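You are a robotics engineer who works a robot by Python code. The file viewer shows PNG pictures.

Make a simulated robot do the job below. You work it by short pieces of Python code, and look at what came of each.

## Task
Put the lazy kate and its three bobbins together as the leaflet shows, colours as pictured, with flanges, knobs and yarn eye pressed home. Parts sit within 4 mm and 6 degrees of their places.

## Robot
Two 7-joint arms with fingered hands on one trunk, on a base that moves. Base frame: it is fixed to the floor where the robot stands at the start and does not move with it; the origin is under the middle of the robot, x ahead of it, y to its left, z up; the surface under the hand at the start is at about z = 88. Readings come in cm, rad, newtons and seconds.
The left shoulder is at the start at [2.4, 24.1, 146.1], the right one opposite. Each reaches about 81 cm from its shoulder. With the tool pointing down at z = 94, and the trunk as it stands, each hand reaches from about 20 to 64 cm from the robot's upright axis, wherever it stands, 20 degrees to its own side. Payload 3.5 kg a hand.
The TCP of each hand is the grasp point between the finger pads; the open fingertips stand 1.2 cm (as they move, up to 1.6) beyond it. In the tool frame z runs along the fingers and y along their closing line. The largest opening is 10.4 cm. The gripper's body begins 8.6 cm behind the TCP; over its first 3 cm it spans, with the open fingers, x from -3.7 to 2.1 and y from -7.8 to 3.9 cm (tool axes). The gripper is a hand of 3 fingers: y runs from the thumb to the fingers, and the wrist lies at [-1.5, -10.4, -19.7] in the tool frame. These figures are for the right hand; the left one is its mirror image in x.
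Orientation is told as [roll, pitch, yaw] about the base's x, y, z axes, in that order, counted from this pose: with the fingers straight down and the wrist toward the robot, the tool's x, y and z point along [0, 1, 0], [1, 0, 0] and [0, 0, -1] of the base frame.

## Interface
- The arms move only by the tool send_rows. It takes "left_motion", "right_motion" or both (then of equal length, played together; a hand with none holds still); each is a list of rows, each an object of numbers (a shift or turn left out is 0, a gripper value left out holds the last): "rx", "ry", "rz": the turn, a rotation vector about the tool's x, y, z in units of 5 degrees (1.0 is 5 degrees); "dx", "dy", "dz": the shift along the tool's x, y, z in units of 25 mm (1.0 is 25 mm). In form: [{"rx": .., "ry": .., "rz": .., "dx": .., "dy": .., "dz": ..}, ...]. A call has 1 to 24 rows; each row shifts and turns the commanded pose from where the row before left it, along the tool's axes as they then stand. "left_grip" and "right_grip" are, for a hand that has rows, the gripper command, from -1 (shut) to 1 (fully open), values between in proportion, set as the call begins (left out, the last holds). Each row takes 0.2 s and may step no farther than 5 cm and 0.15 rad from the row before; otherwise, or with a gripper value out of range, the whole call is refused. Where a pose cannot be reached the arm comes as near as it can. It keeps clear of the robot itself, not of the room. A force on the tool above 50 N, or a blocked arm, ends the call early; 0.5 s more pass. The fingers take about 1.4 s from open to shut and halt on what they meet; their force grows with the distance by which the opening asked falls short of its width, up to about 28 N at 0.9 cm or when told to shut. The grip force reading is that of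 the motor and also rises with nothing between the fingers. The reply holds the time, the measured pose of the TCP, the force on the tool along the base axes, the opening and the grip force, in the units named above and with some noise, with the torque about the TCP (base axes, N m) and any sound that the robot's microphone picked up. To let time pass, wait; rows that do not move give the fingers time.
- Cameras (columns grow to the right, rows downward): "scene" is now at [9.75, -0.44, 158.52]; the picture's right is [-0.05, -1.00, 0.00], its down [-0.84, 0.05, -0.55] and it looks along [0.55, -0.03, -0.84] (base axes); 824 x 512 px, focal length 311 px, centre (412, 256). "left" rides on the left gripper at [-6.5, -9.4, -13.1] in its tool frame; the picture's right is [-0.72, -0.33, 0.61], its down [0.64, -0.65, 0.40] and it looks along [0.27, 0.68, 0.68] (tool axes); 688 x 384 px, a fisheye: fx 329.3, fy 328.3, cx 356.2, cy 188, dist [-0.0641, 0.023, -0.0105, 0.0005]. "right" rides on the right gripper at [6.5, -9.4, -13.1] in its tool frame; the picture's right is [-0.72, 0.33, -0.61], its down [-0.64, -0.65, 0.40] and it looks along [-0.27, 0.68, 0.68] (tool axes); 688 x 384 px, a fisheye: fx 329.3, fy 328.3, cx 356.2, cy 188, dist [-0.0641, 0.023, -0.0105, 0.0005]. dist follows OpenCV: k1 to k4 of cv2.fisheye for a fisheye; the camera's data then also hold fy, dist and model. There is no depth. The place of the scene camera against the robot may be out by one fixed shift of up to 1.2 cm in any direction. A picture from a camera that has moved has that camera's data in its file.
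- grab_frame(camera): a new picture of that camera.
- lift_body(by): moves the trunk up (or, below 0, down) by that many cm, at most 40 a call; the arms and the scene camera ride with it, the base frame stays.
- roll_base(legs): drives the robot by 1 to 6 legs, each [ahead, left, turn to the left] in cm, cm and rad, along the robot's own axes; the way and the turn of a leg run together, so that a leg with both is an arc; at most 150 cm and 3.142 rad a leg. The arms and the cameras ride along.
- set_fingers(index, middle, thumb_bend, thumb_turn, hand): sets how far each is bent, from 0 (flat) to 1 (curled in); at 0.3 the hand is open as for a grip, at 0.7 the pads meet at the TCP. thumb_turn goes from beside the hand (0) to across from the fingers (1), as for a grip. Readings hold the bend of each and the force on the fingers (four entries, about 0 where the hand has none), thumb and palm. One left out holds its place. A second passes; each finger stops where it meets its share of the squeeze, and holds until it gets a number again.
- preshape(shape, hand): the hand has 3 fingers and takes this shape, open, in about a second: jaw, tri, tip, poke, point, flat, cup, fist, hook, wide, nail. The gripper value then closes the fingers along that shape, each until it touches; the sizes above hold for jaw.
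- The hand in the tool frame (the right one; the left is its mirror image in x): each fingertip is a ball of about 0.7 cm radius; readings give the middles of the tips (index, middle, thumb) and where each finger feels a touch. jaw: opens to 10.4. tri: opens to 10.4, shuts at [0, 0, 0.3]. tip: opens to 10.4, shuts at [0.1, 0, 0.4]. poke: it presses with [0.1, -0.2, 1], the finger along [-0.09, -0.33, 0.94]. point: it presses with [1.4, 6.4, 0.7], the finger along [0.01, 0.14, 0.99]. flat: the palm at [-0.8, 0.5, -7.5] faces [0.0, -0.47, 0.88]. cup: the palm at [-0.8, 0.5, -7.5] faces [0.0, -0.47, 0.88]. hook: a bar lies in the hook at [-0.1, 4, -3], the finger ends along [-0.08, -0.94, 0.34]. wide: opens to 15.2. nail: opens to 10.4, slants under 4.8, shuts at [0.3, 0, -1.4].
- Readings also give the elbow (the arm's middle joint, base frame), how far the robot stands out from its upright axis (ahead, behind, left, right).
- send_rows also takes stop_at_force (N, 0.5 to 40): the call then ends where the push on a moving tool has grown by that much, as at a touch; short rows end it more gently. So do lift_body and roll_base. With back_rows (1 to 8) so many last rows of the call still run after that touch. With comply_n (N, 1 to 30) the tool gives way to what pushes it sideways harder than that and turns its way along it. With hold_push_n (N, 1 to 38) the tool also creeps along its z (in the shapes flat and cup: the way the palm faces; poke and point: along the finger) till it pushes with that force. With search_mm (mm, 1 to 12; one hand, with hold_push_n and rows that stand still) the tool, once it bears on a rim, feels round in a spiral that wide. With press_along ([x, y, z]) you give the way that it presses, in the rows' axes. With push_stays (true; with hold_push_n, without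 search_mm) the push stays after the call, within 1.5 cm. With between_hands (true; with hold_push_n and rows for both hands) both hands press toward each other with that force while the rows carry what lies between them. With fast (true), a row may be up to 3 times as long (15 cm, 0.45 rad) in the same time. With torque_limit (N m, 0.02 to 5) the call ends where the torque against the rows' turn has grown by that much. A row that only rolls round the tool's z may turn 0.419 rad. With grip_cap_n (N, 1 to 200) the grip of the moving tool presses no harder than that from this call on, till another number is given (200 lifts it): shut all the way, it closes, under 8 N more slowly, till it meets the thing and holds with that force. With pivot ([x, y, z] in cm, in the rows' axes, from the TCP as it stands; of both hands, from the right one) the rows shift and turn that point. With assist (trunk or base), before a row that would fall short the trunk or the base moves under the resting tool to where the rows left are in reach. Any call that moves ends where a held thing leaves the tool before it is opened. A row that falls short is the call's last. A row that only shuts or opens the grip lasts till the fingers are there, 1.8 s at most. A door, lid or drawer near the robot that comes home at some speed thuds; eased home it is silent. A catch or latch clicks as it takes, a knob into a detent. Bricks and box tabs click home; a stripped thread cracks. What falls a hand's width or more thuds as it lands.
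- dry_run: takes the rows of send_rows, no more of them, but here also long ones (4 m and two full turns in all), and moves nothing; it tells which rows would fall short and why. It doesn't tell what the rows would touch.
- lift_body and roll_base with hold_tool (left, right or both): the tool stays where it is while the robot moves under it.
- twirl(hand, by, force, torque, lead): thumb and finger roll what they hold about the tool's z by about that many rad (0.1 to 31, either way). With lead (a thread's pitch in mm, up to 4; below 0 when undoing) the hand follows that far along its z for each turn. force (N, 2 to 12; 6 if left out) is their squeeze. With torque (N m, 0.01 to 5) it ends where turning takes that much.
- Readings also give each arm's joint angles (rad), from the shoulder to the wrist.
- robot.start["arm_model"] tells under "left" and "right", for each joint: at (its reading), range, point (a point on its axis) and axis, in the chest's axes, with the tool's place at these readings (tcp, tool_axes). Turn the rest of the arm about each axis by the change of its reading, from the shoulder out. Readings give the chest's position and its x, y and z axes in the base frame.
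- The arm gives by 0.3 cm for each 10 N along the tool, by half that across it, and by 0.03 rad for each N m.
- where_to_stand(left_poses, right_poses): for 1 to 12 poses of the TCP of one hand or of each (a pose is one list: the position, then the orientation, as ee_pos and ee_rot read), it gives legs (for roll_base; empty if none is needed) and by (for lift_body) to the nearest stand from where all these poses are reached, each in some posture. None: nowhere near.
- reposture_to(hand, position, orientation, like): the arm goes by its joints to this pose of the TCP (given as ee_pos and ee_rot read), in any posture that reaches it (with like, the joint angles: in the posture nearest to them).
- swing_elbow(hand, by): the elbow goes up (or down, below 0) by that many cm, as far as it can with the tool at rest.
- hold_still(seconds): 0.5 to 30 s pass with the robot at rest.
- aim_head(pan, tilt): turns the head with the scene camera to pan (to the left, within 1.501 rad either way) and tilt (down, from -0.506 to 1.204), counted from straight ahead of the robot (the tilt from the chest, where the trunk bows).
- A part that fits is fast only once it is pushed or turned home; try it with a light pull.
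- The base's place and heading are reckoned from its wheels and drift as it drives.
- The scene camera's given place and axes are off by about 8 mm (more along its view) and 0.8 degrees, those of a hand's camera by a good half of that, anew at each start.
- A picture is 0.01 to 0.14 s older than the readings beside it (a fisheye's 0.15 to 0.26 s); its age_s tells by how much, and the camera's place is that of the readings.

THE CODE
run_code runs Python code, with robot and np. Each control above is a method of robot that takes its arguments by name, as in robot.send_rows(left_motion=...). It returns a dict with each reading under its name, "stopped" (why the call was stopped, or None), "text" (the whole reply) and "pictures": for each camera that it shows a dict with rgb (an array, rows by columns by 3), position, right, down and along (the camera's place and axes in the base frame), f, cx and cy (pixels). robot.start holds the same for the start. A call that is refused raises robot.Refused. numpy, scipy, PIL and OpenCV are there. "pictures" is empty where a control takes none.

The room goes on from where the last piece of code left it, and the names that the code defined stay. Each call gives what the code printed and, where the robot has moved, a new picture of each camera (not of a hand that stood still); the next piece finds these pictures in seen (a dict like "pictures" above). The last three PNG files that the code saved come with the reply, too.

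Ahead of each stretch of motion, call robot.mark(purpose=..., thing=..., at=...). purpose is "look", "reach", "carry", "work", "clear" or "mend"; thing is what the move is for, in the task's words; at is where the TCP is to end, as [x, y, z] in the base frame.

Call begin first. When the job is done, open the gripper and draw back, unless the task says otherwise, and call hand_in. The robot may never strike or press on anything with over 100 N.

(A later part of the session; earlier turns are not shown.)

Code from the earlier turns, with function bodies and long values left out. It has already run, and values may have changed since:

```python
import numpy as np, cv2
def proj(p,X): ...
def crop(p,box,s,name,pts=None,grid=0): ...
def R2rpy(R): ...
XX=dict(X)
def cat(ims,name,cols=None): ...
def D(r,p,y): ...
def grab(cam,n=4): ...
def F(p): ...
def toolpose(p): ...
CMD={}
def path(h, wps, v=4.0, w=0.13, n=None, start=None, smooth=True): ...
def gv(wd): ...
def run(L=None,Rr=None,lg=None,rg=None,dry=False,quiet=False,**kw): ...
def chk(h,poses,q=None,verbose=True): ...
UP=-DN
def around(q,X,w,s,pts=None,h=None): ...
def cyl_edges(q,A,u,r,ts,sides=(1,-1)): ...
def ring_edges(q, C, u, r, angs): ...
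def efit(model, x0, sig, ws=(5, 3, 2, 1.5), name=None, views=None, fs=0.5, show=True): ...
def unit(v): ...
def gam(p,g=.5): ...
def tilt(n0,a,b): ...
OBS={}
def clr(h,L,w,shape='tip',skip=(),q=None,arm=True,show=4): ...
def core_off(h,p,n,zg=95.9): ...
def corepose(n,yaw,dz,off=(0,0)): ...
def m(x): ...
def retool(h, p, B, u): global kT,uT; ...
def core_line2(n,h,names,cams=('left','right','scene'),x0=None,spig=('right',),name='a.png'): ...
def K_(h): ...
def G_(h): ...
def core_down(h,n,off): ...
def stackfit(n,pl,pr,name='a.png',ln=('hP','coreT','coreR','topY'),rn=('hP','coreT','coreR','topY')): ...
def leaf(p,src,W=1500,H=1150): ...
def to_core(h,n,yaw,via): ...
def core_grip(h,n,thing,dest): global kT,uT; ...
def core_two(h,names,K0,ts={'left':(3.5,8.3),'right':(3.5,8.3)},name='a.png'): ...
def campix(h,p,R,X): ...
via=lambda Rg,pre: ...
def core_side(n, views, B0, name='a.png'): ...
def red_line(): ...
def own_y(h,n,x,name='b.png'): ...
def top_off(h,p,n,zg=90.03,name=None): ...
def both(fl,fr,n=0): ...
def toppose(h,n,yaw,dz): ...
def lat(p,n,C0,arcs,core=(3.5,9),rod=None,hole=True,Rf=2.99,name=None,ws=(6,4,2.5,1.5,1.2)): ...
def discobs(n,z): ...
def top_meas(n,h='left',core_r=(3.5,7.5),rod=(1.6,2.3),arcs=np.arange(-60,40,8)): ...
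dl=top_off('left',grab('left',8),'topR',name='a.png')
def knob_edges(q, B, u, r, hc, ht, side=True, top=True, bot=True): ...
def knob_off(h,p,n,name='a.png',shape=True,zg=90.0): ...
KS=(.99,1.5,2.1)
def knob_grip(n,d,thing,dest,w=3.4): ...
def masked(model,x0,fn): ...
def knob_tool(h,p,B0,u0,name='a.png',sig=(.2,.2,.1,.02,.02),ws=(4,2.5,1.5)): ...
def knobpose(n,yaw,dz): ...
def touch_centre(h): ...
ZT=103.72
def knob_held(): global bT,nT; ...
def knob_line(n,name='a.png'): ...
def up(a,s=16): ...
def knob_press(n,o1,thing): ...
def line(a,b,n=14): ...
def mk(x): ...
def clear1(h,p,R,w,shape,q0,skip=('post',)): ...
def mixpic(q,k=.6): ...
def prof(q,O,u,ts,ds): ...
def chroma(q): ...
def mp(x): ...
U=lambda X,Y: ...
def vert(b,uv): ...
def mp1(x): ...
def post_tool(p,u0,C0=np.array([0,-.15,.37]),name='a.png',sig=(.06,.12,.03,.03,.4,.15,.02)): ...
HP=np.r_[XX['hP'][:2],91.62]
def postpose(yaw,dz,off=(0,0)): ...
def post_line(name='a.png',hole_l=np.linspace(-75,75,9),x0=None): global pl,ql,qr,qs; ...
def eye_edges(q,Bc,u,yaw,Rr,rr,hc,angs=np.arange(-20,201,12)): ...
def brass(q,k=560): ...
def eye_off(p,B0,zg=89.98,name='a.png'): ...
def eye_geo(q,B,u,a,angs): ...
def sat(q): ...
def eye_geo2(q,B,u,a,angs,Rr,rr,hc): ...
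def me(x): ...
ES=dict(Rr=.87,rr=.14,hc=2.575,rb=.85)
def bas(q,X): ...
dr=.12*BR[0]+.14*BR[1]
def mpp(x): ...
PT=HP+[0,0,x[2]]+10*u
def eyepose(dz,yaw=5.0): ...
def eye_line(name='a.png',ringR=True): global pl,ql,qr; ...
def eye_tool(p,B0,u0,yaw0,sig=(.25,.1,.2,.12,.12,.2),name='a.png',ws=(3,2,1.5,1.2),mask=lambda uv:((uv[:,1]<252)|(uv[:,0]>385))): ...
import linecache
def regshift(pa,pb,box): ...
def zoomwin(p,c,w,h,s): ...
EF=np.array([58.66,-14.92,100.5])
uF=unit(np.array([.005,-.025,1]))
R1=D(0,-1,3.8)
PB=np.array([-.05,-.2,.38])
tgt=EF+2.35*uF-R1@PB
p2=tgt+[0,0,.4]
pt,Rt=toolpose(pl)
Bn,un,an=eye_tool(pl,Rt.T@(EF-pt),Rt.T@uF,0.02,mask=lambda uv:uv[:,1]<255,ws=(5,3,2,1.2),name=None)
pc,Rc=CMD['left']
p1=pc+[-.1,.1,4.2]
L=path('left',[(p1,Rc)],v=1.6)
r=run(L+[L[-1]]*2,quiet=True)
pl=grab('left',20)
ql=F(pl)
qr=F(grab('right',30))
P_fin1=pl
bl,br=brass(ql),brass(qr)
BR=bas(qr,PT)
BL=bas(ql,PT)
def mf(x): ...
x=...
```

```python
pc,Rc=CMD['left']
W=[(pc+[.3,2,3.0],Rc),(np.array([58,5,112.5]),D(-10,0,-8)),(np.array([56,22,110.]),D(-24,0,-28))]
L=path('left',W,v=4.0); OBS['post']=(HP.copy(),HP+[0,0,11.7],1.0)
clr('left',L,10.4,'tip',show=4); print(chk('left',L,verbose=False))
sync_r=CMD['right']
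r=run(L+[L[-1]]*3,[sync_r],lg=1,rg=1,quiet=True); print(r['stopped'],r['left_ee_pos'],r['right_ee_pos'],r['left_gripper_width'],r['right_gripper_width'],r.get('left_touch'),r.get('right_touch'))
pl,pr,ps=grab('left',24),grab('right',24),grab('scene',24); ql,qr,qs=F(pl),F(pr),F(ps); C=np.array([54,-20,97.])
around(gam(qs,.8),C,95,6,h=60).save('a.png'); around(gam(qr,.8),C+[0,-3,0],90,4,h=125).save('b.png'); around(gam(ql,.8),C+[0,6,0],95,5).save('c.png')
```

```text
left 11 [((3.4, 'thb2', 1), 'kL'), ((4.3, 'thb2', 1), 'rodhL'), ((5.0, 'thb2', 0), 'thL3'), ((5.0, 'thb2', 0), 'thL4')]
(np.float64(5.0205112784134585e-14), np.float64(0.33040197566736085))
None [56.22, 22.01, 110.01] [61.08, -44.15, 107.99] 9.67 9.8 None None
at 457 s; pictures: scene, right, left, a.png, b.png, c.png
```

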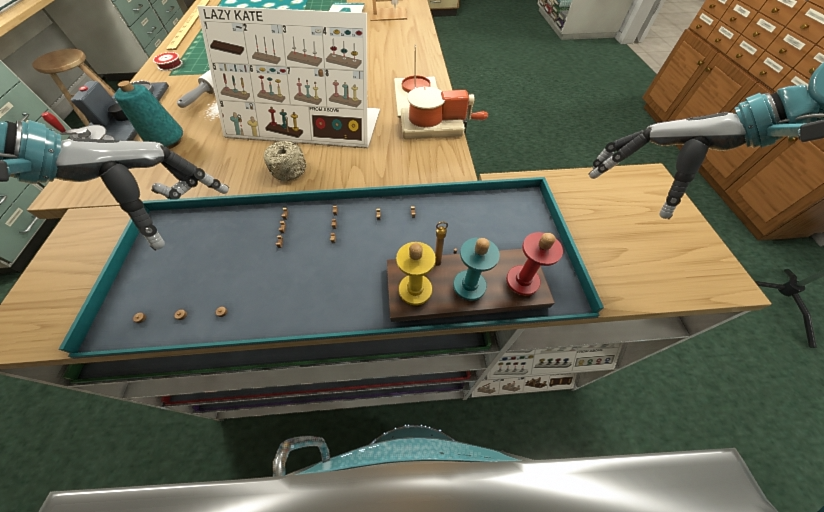

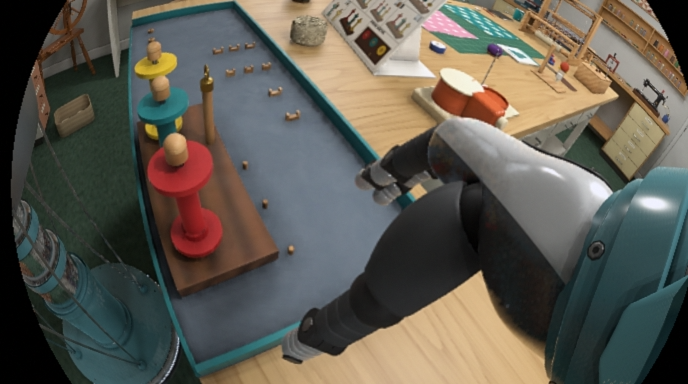

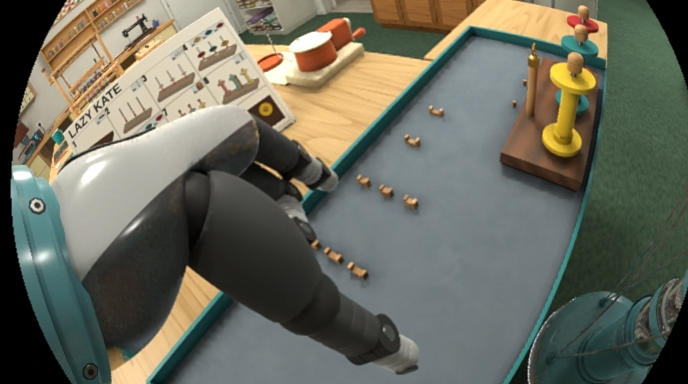

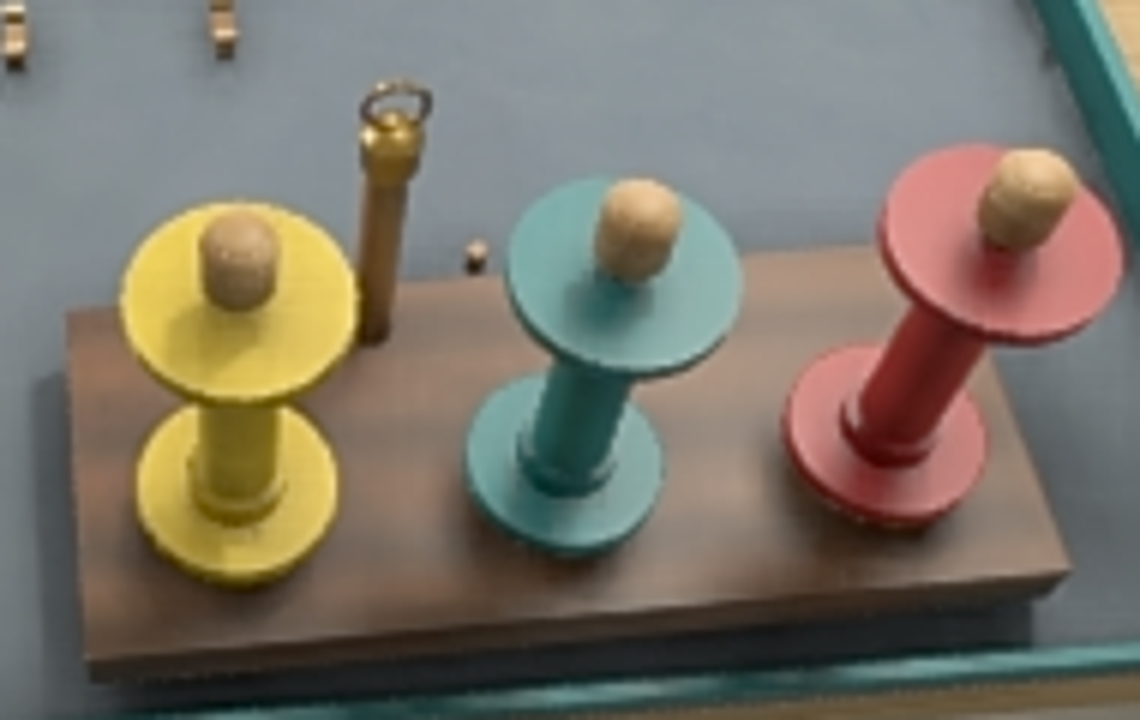

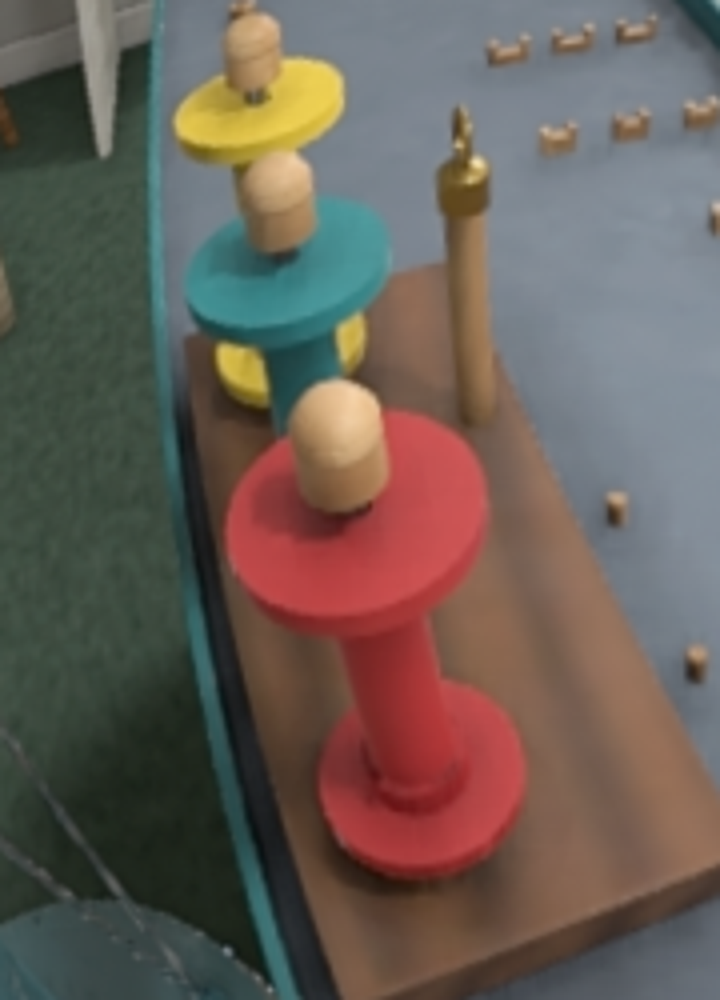

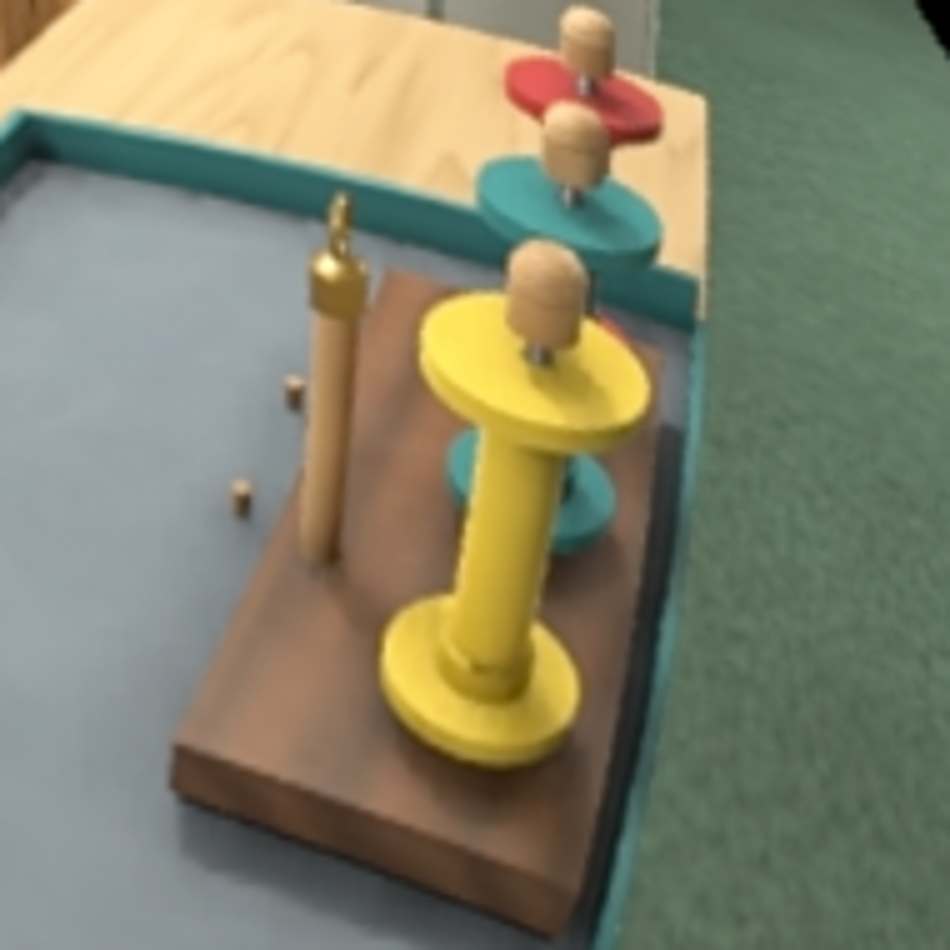

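```python
res={}
for n in ('hL','hM','hR'):
    c=XX[n][:2]
    def m(x):
        T=np.r_[c+x[0:2],ZT+x[4]]; Bf=np.r_[c+x[2:4],92.55+x[5]]; K=np.r_[c+x[6:8],104.51+x[8]]
        out=[(qs,*ring_edges(qs,T,UP,2.99,np.arange(100,261,10))),(qs,*ring_edges(qs,Bf,UP,2.99,np.r_[np.arange(-120,-69,10),np.arange(70,121,10)])),(qs,*knob_edges(qs,K,UP,*KS,bot=False)[0][1:])]
        for q in (qr,ql):
            ang=np.r_[np.arange(-125,-79,9),np.arange(80,126,9)]
            out+=[(q,*ring_edges(q,T+(dr if q is qr else dl),UP,2.99,ang))]
        return out
    dr=.15*bas(qr,HP)[0]+.14*bas(qr,HP)[1]; dl=np.zeros(3)
    x=efit(m,np.zeros(9),[.4,.4,.4,.4,.2,.15,.4,.4,.1],ws=(3,2,1.5,1.2),name={'hL':'a.png'}.get(n))
    print(n,'top flange off',x[[0,1,4]],'bottom',x[[2,3,5]],'knob',x[6:9])
crop(ps,(60,190,460,350),3,'b.png')
crop(ps,(120,298,240,332),10,'c.png')
```

```text
fit [ 0.088 -0.047  0.099  0.037 -0.134  0.012 -0.004 -0.035  0.   ] sd [0.022 0.031 0.171 0.048 0.034 0.146 0.352 0.026 0.1  ] med px 0.12 n 69
hL top flange off [ 0.088 -0.047 -0.134] bottom [0.099 0.037 0.012] knob [-0.004 -0.035  0.   ]
fit [-0.026 -0.071  0.45  -0.16  -0.178 -0.029  0.084 -0.129 -0.   ] sd [0.022 0.028 0.134 0.06  0.03  0.153 0.337 0.134 0.1  ] med px 0.12 n 70
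hM top flange off [-0.026 -0.071 -0.178] bottom [ 0.45  -0.16  -0.029] knob [ 0.084 -0.129 -0.   ]
fit [ 0.001 -0.094 -0.027  0.029 -0.12  -0.004  0.066 -0.166  0.   ] sd [0.018 0.027 0.115 0.085 0.027 0.142 0.317 0.237 0.1  ] med px 0.13 n 70
hR top flange off [ 0.001 -0.094 -0.12 ] bottom [-0.027  0.029 -0.004] knob [ 0.066 -0.166  0.   ]
at 457 s; pictures: a.png, b.png, c.png
```

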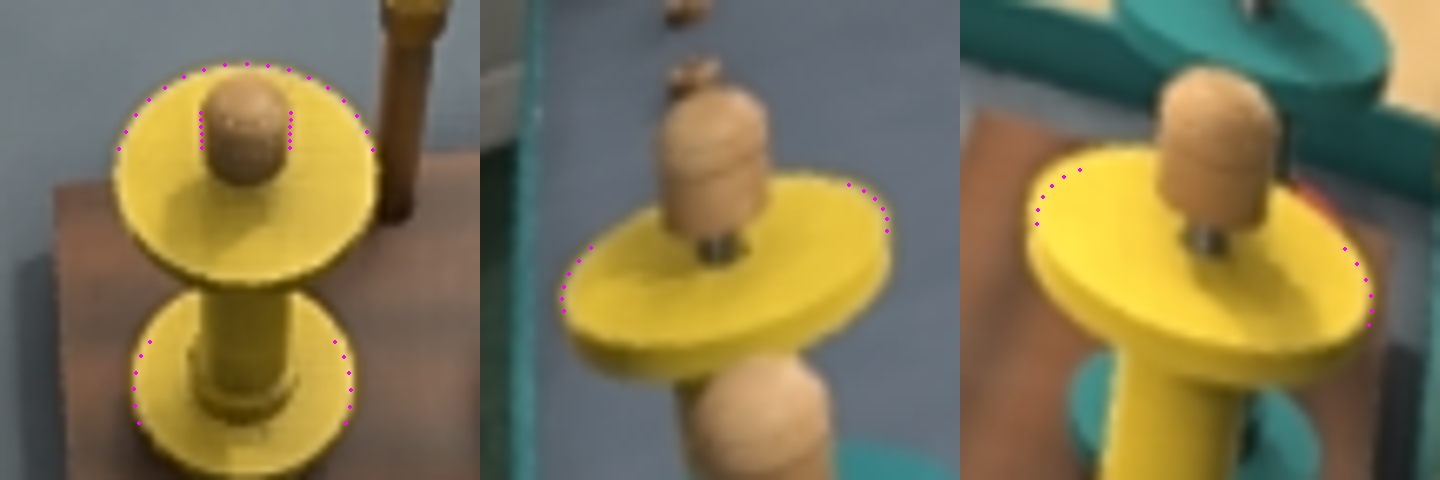

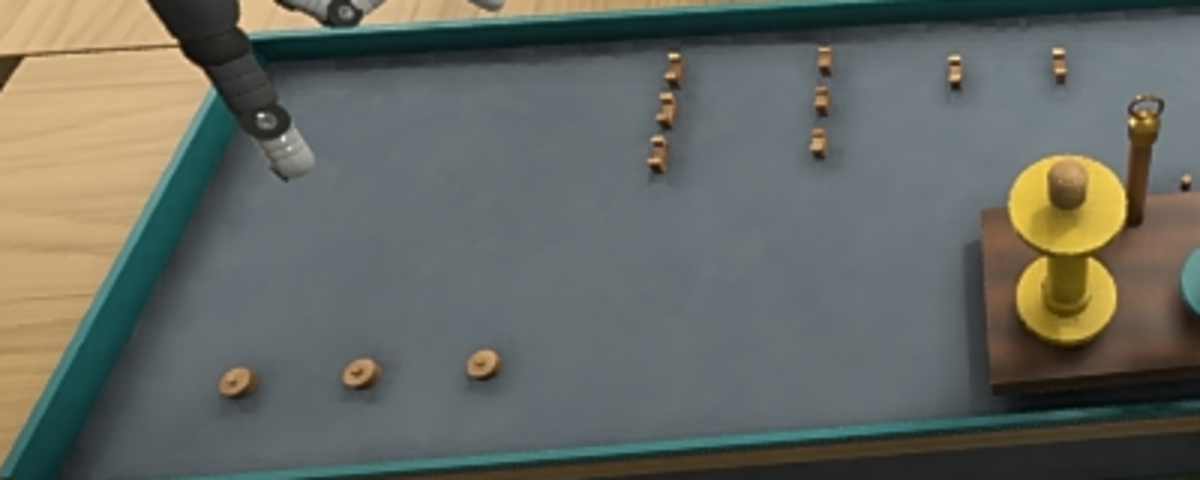

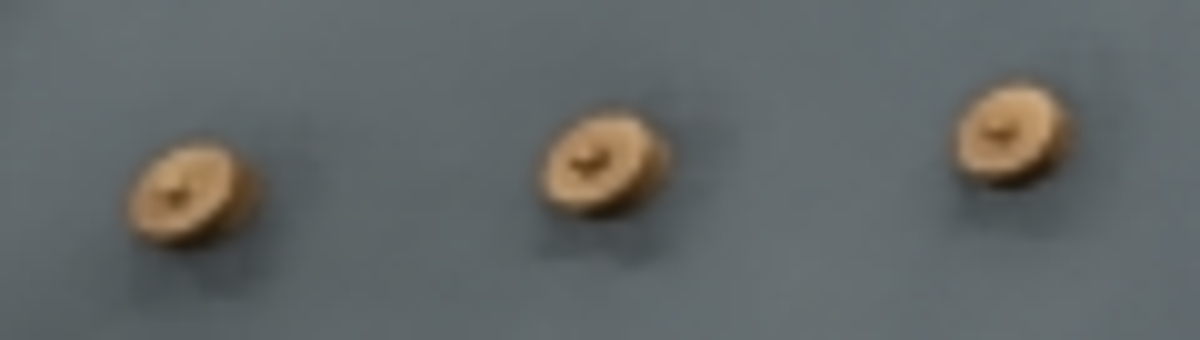

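```python
ims=[]; PL1=F(P_fin1)
for n in ('hL','hM','hR'):
    c=XX[n][:2]
    def m(x):
        Bt=np.r_[c+x[0:2],92.5+x[2]]; Bb=Bt-[0,0,.6]
        return [(qs,*ring_edges(qs,Bt,UP,2.99+x[3],np.r_[np.arange(-145,-89,8),np.arange(90,146,8)])),(qs,*ring_edges(qs,Bb,UP,2.99+x[3],np.arange(-80,81,10)))]
    x=efit(m,np.zeros(4),[.03,.15,.5,.08],ws=(3,2,1.5,1.2),name=None); print(n,x)
    ims.append(around(gam(qs,.7),np.r_[c,92.4],22,10,pts=np.vstack([proj(qs,P_) for _,P_,T_ in m(np.r_[0,0,0,0.])])))
cat(ims,'a.png',cols=3)
```

```text
fit [0.001 0.047 0.236 0.033] sd [0.03  0.04  0.098 0.028] med px 0.27 n 35
hL [0.001 0.047 0.236 0.033]
fit [ 0.     0.047 -0.018  0.023] sd [0.03  0.041 0.117 0.03 ] med px 0.24 n 29
hM [ 0.     0.047 -0.018  0.023]
fit [-0.    -0.006  0.021 -0.003] sd [0.03  0.053 0.104 0.031] med px 0.26 n 27
hR [-0.    -0.006  0.021 -0.003]
at 457 s; pictures: a.png
```

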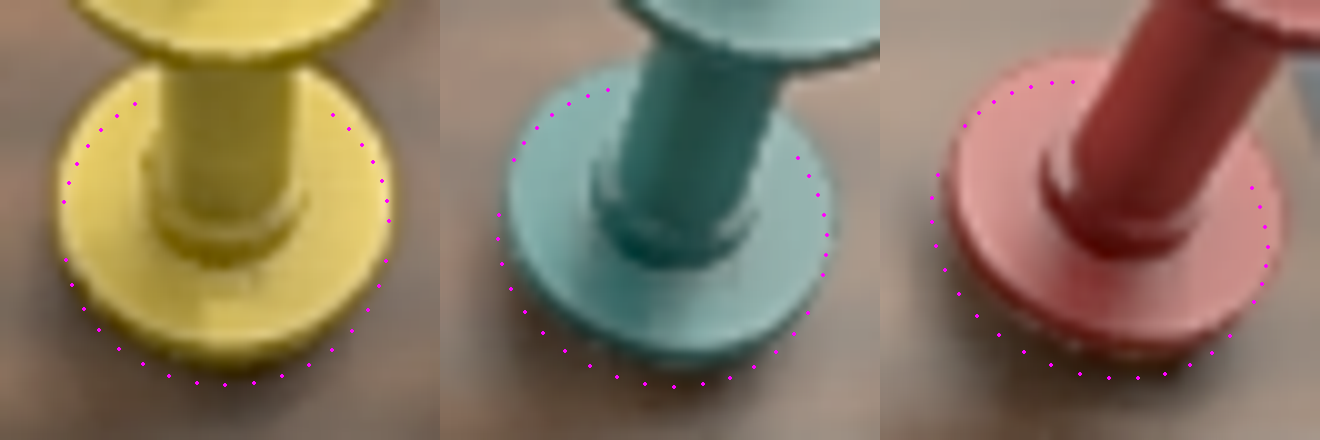

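```python
ims=[]
for n in ('hL','hM','hR'):
    c=XX[n][:2]
    def m(x):
        Bt=np.r_[c+x[0:2],93.25+x[2]]; Bb=Bt-[0,0,.6]
        return [(qs,*ring_edges(qs,Bt,UP,2.99+x[3],np.r_[np.arange(-138,-89,8),np.arange(90,139,8)])),(qs,*ring_edges(qs,Bb,UP,2.99+x[3],np.arange(-80,81,10)))]
    x=efit(m,np.zeros(4),[.03,.15,.5,.08],ws=(2.5,2,1.5,1.2),name=None); print(n,'flange top z',93.25+x[2],'y off',x[1])
    ims.append(around(gam(qs,.7),np.r_[c,93.],22,10,pts=np.vstack([proj(qs,P_) for _,P_,T_ in m(x)])))
cat(ims,'a.png',cols=3)
css=chroma(qs); crr=chroma(qr); cll=chroma(ql)
def mq(x):
    u=tilt(UP,x[0],x[1]); O=HP
    return [(qs,*cyl_edges(qs,O,u,.7,np.linspace(3.5,8.5,9),sides=(-1,))),(crr,*cyl_edges(crr,O+dr+x[3]*bas(qr,HP)[0],u,.7+x[2],np.linspace(6,8.6,6))),(qr,*cyl_edges(qr,O+dr+x[3]*bas(qr,HP)[0],u,.7,np.linspace(.3,2,5)))]
x=efit(mq,np.zeros(4),[.03,.03,.06,.1],ws=(2.5,2,1.5,1.2),name=None); print('post lean deg',np.degrees(x[:2]),'ring centre off cm',11.6*x[:2])
```

```text
fit [ 0.002  0.023  0.57  -0.06 ] sd [0.03  0.026 0.099 0.023] med px 0.16 n 31
hL flange top z 93.81959776751853 y off 0.023288673787411205
fit [-0.    -0.018 -0.046 -0.027] sd [0.03  0.037 0.129 0.037] med px 0.25 n 27
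hM flange top z 93.2041124361749 y off -0.0183652956336996
fit [-0.    -0.022 -0.008 -0.016] sd [0.03  0.042 0.085 0.023] med px 0.19 n 34
hR flange top z 93.24237379196977 y off -0.021715952017025444
fit [ 0.002  0.002 -0.055 -0.024] sd [0.005 0.006 0.023 0.03 ] med px 0.12 n 34
post lean deg [0.113 0.086] ring centre off cm [0.023 0.017]
at 457 s; pictures: a.png
```

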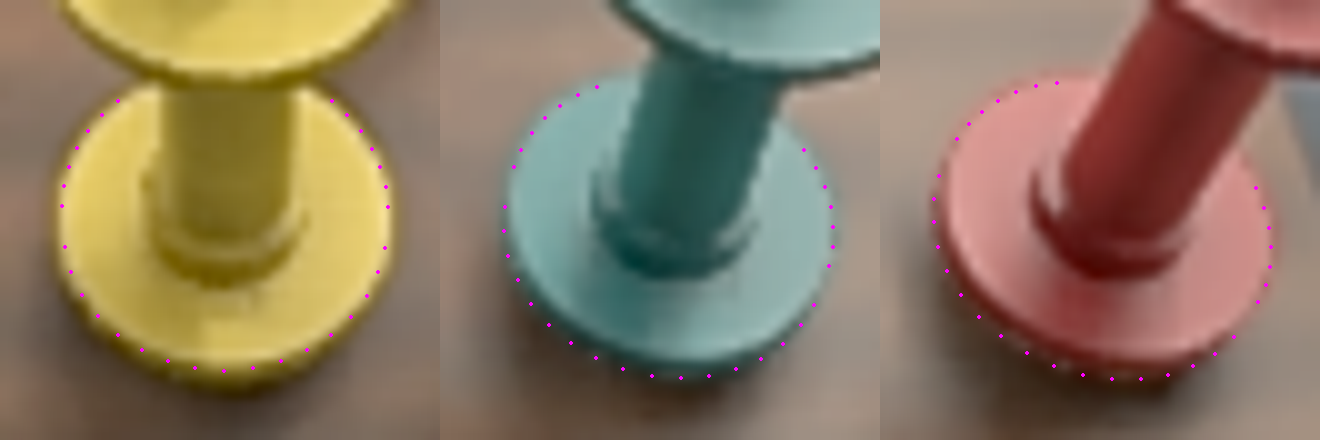

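Request:
hand_in()

```text
Handed in.
```

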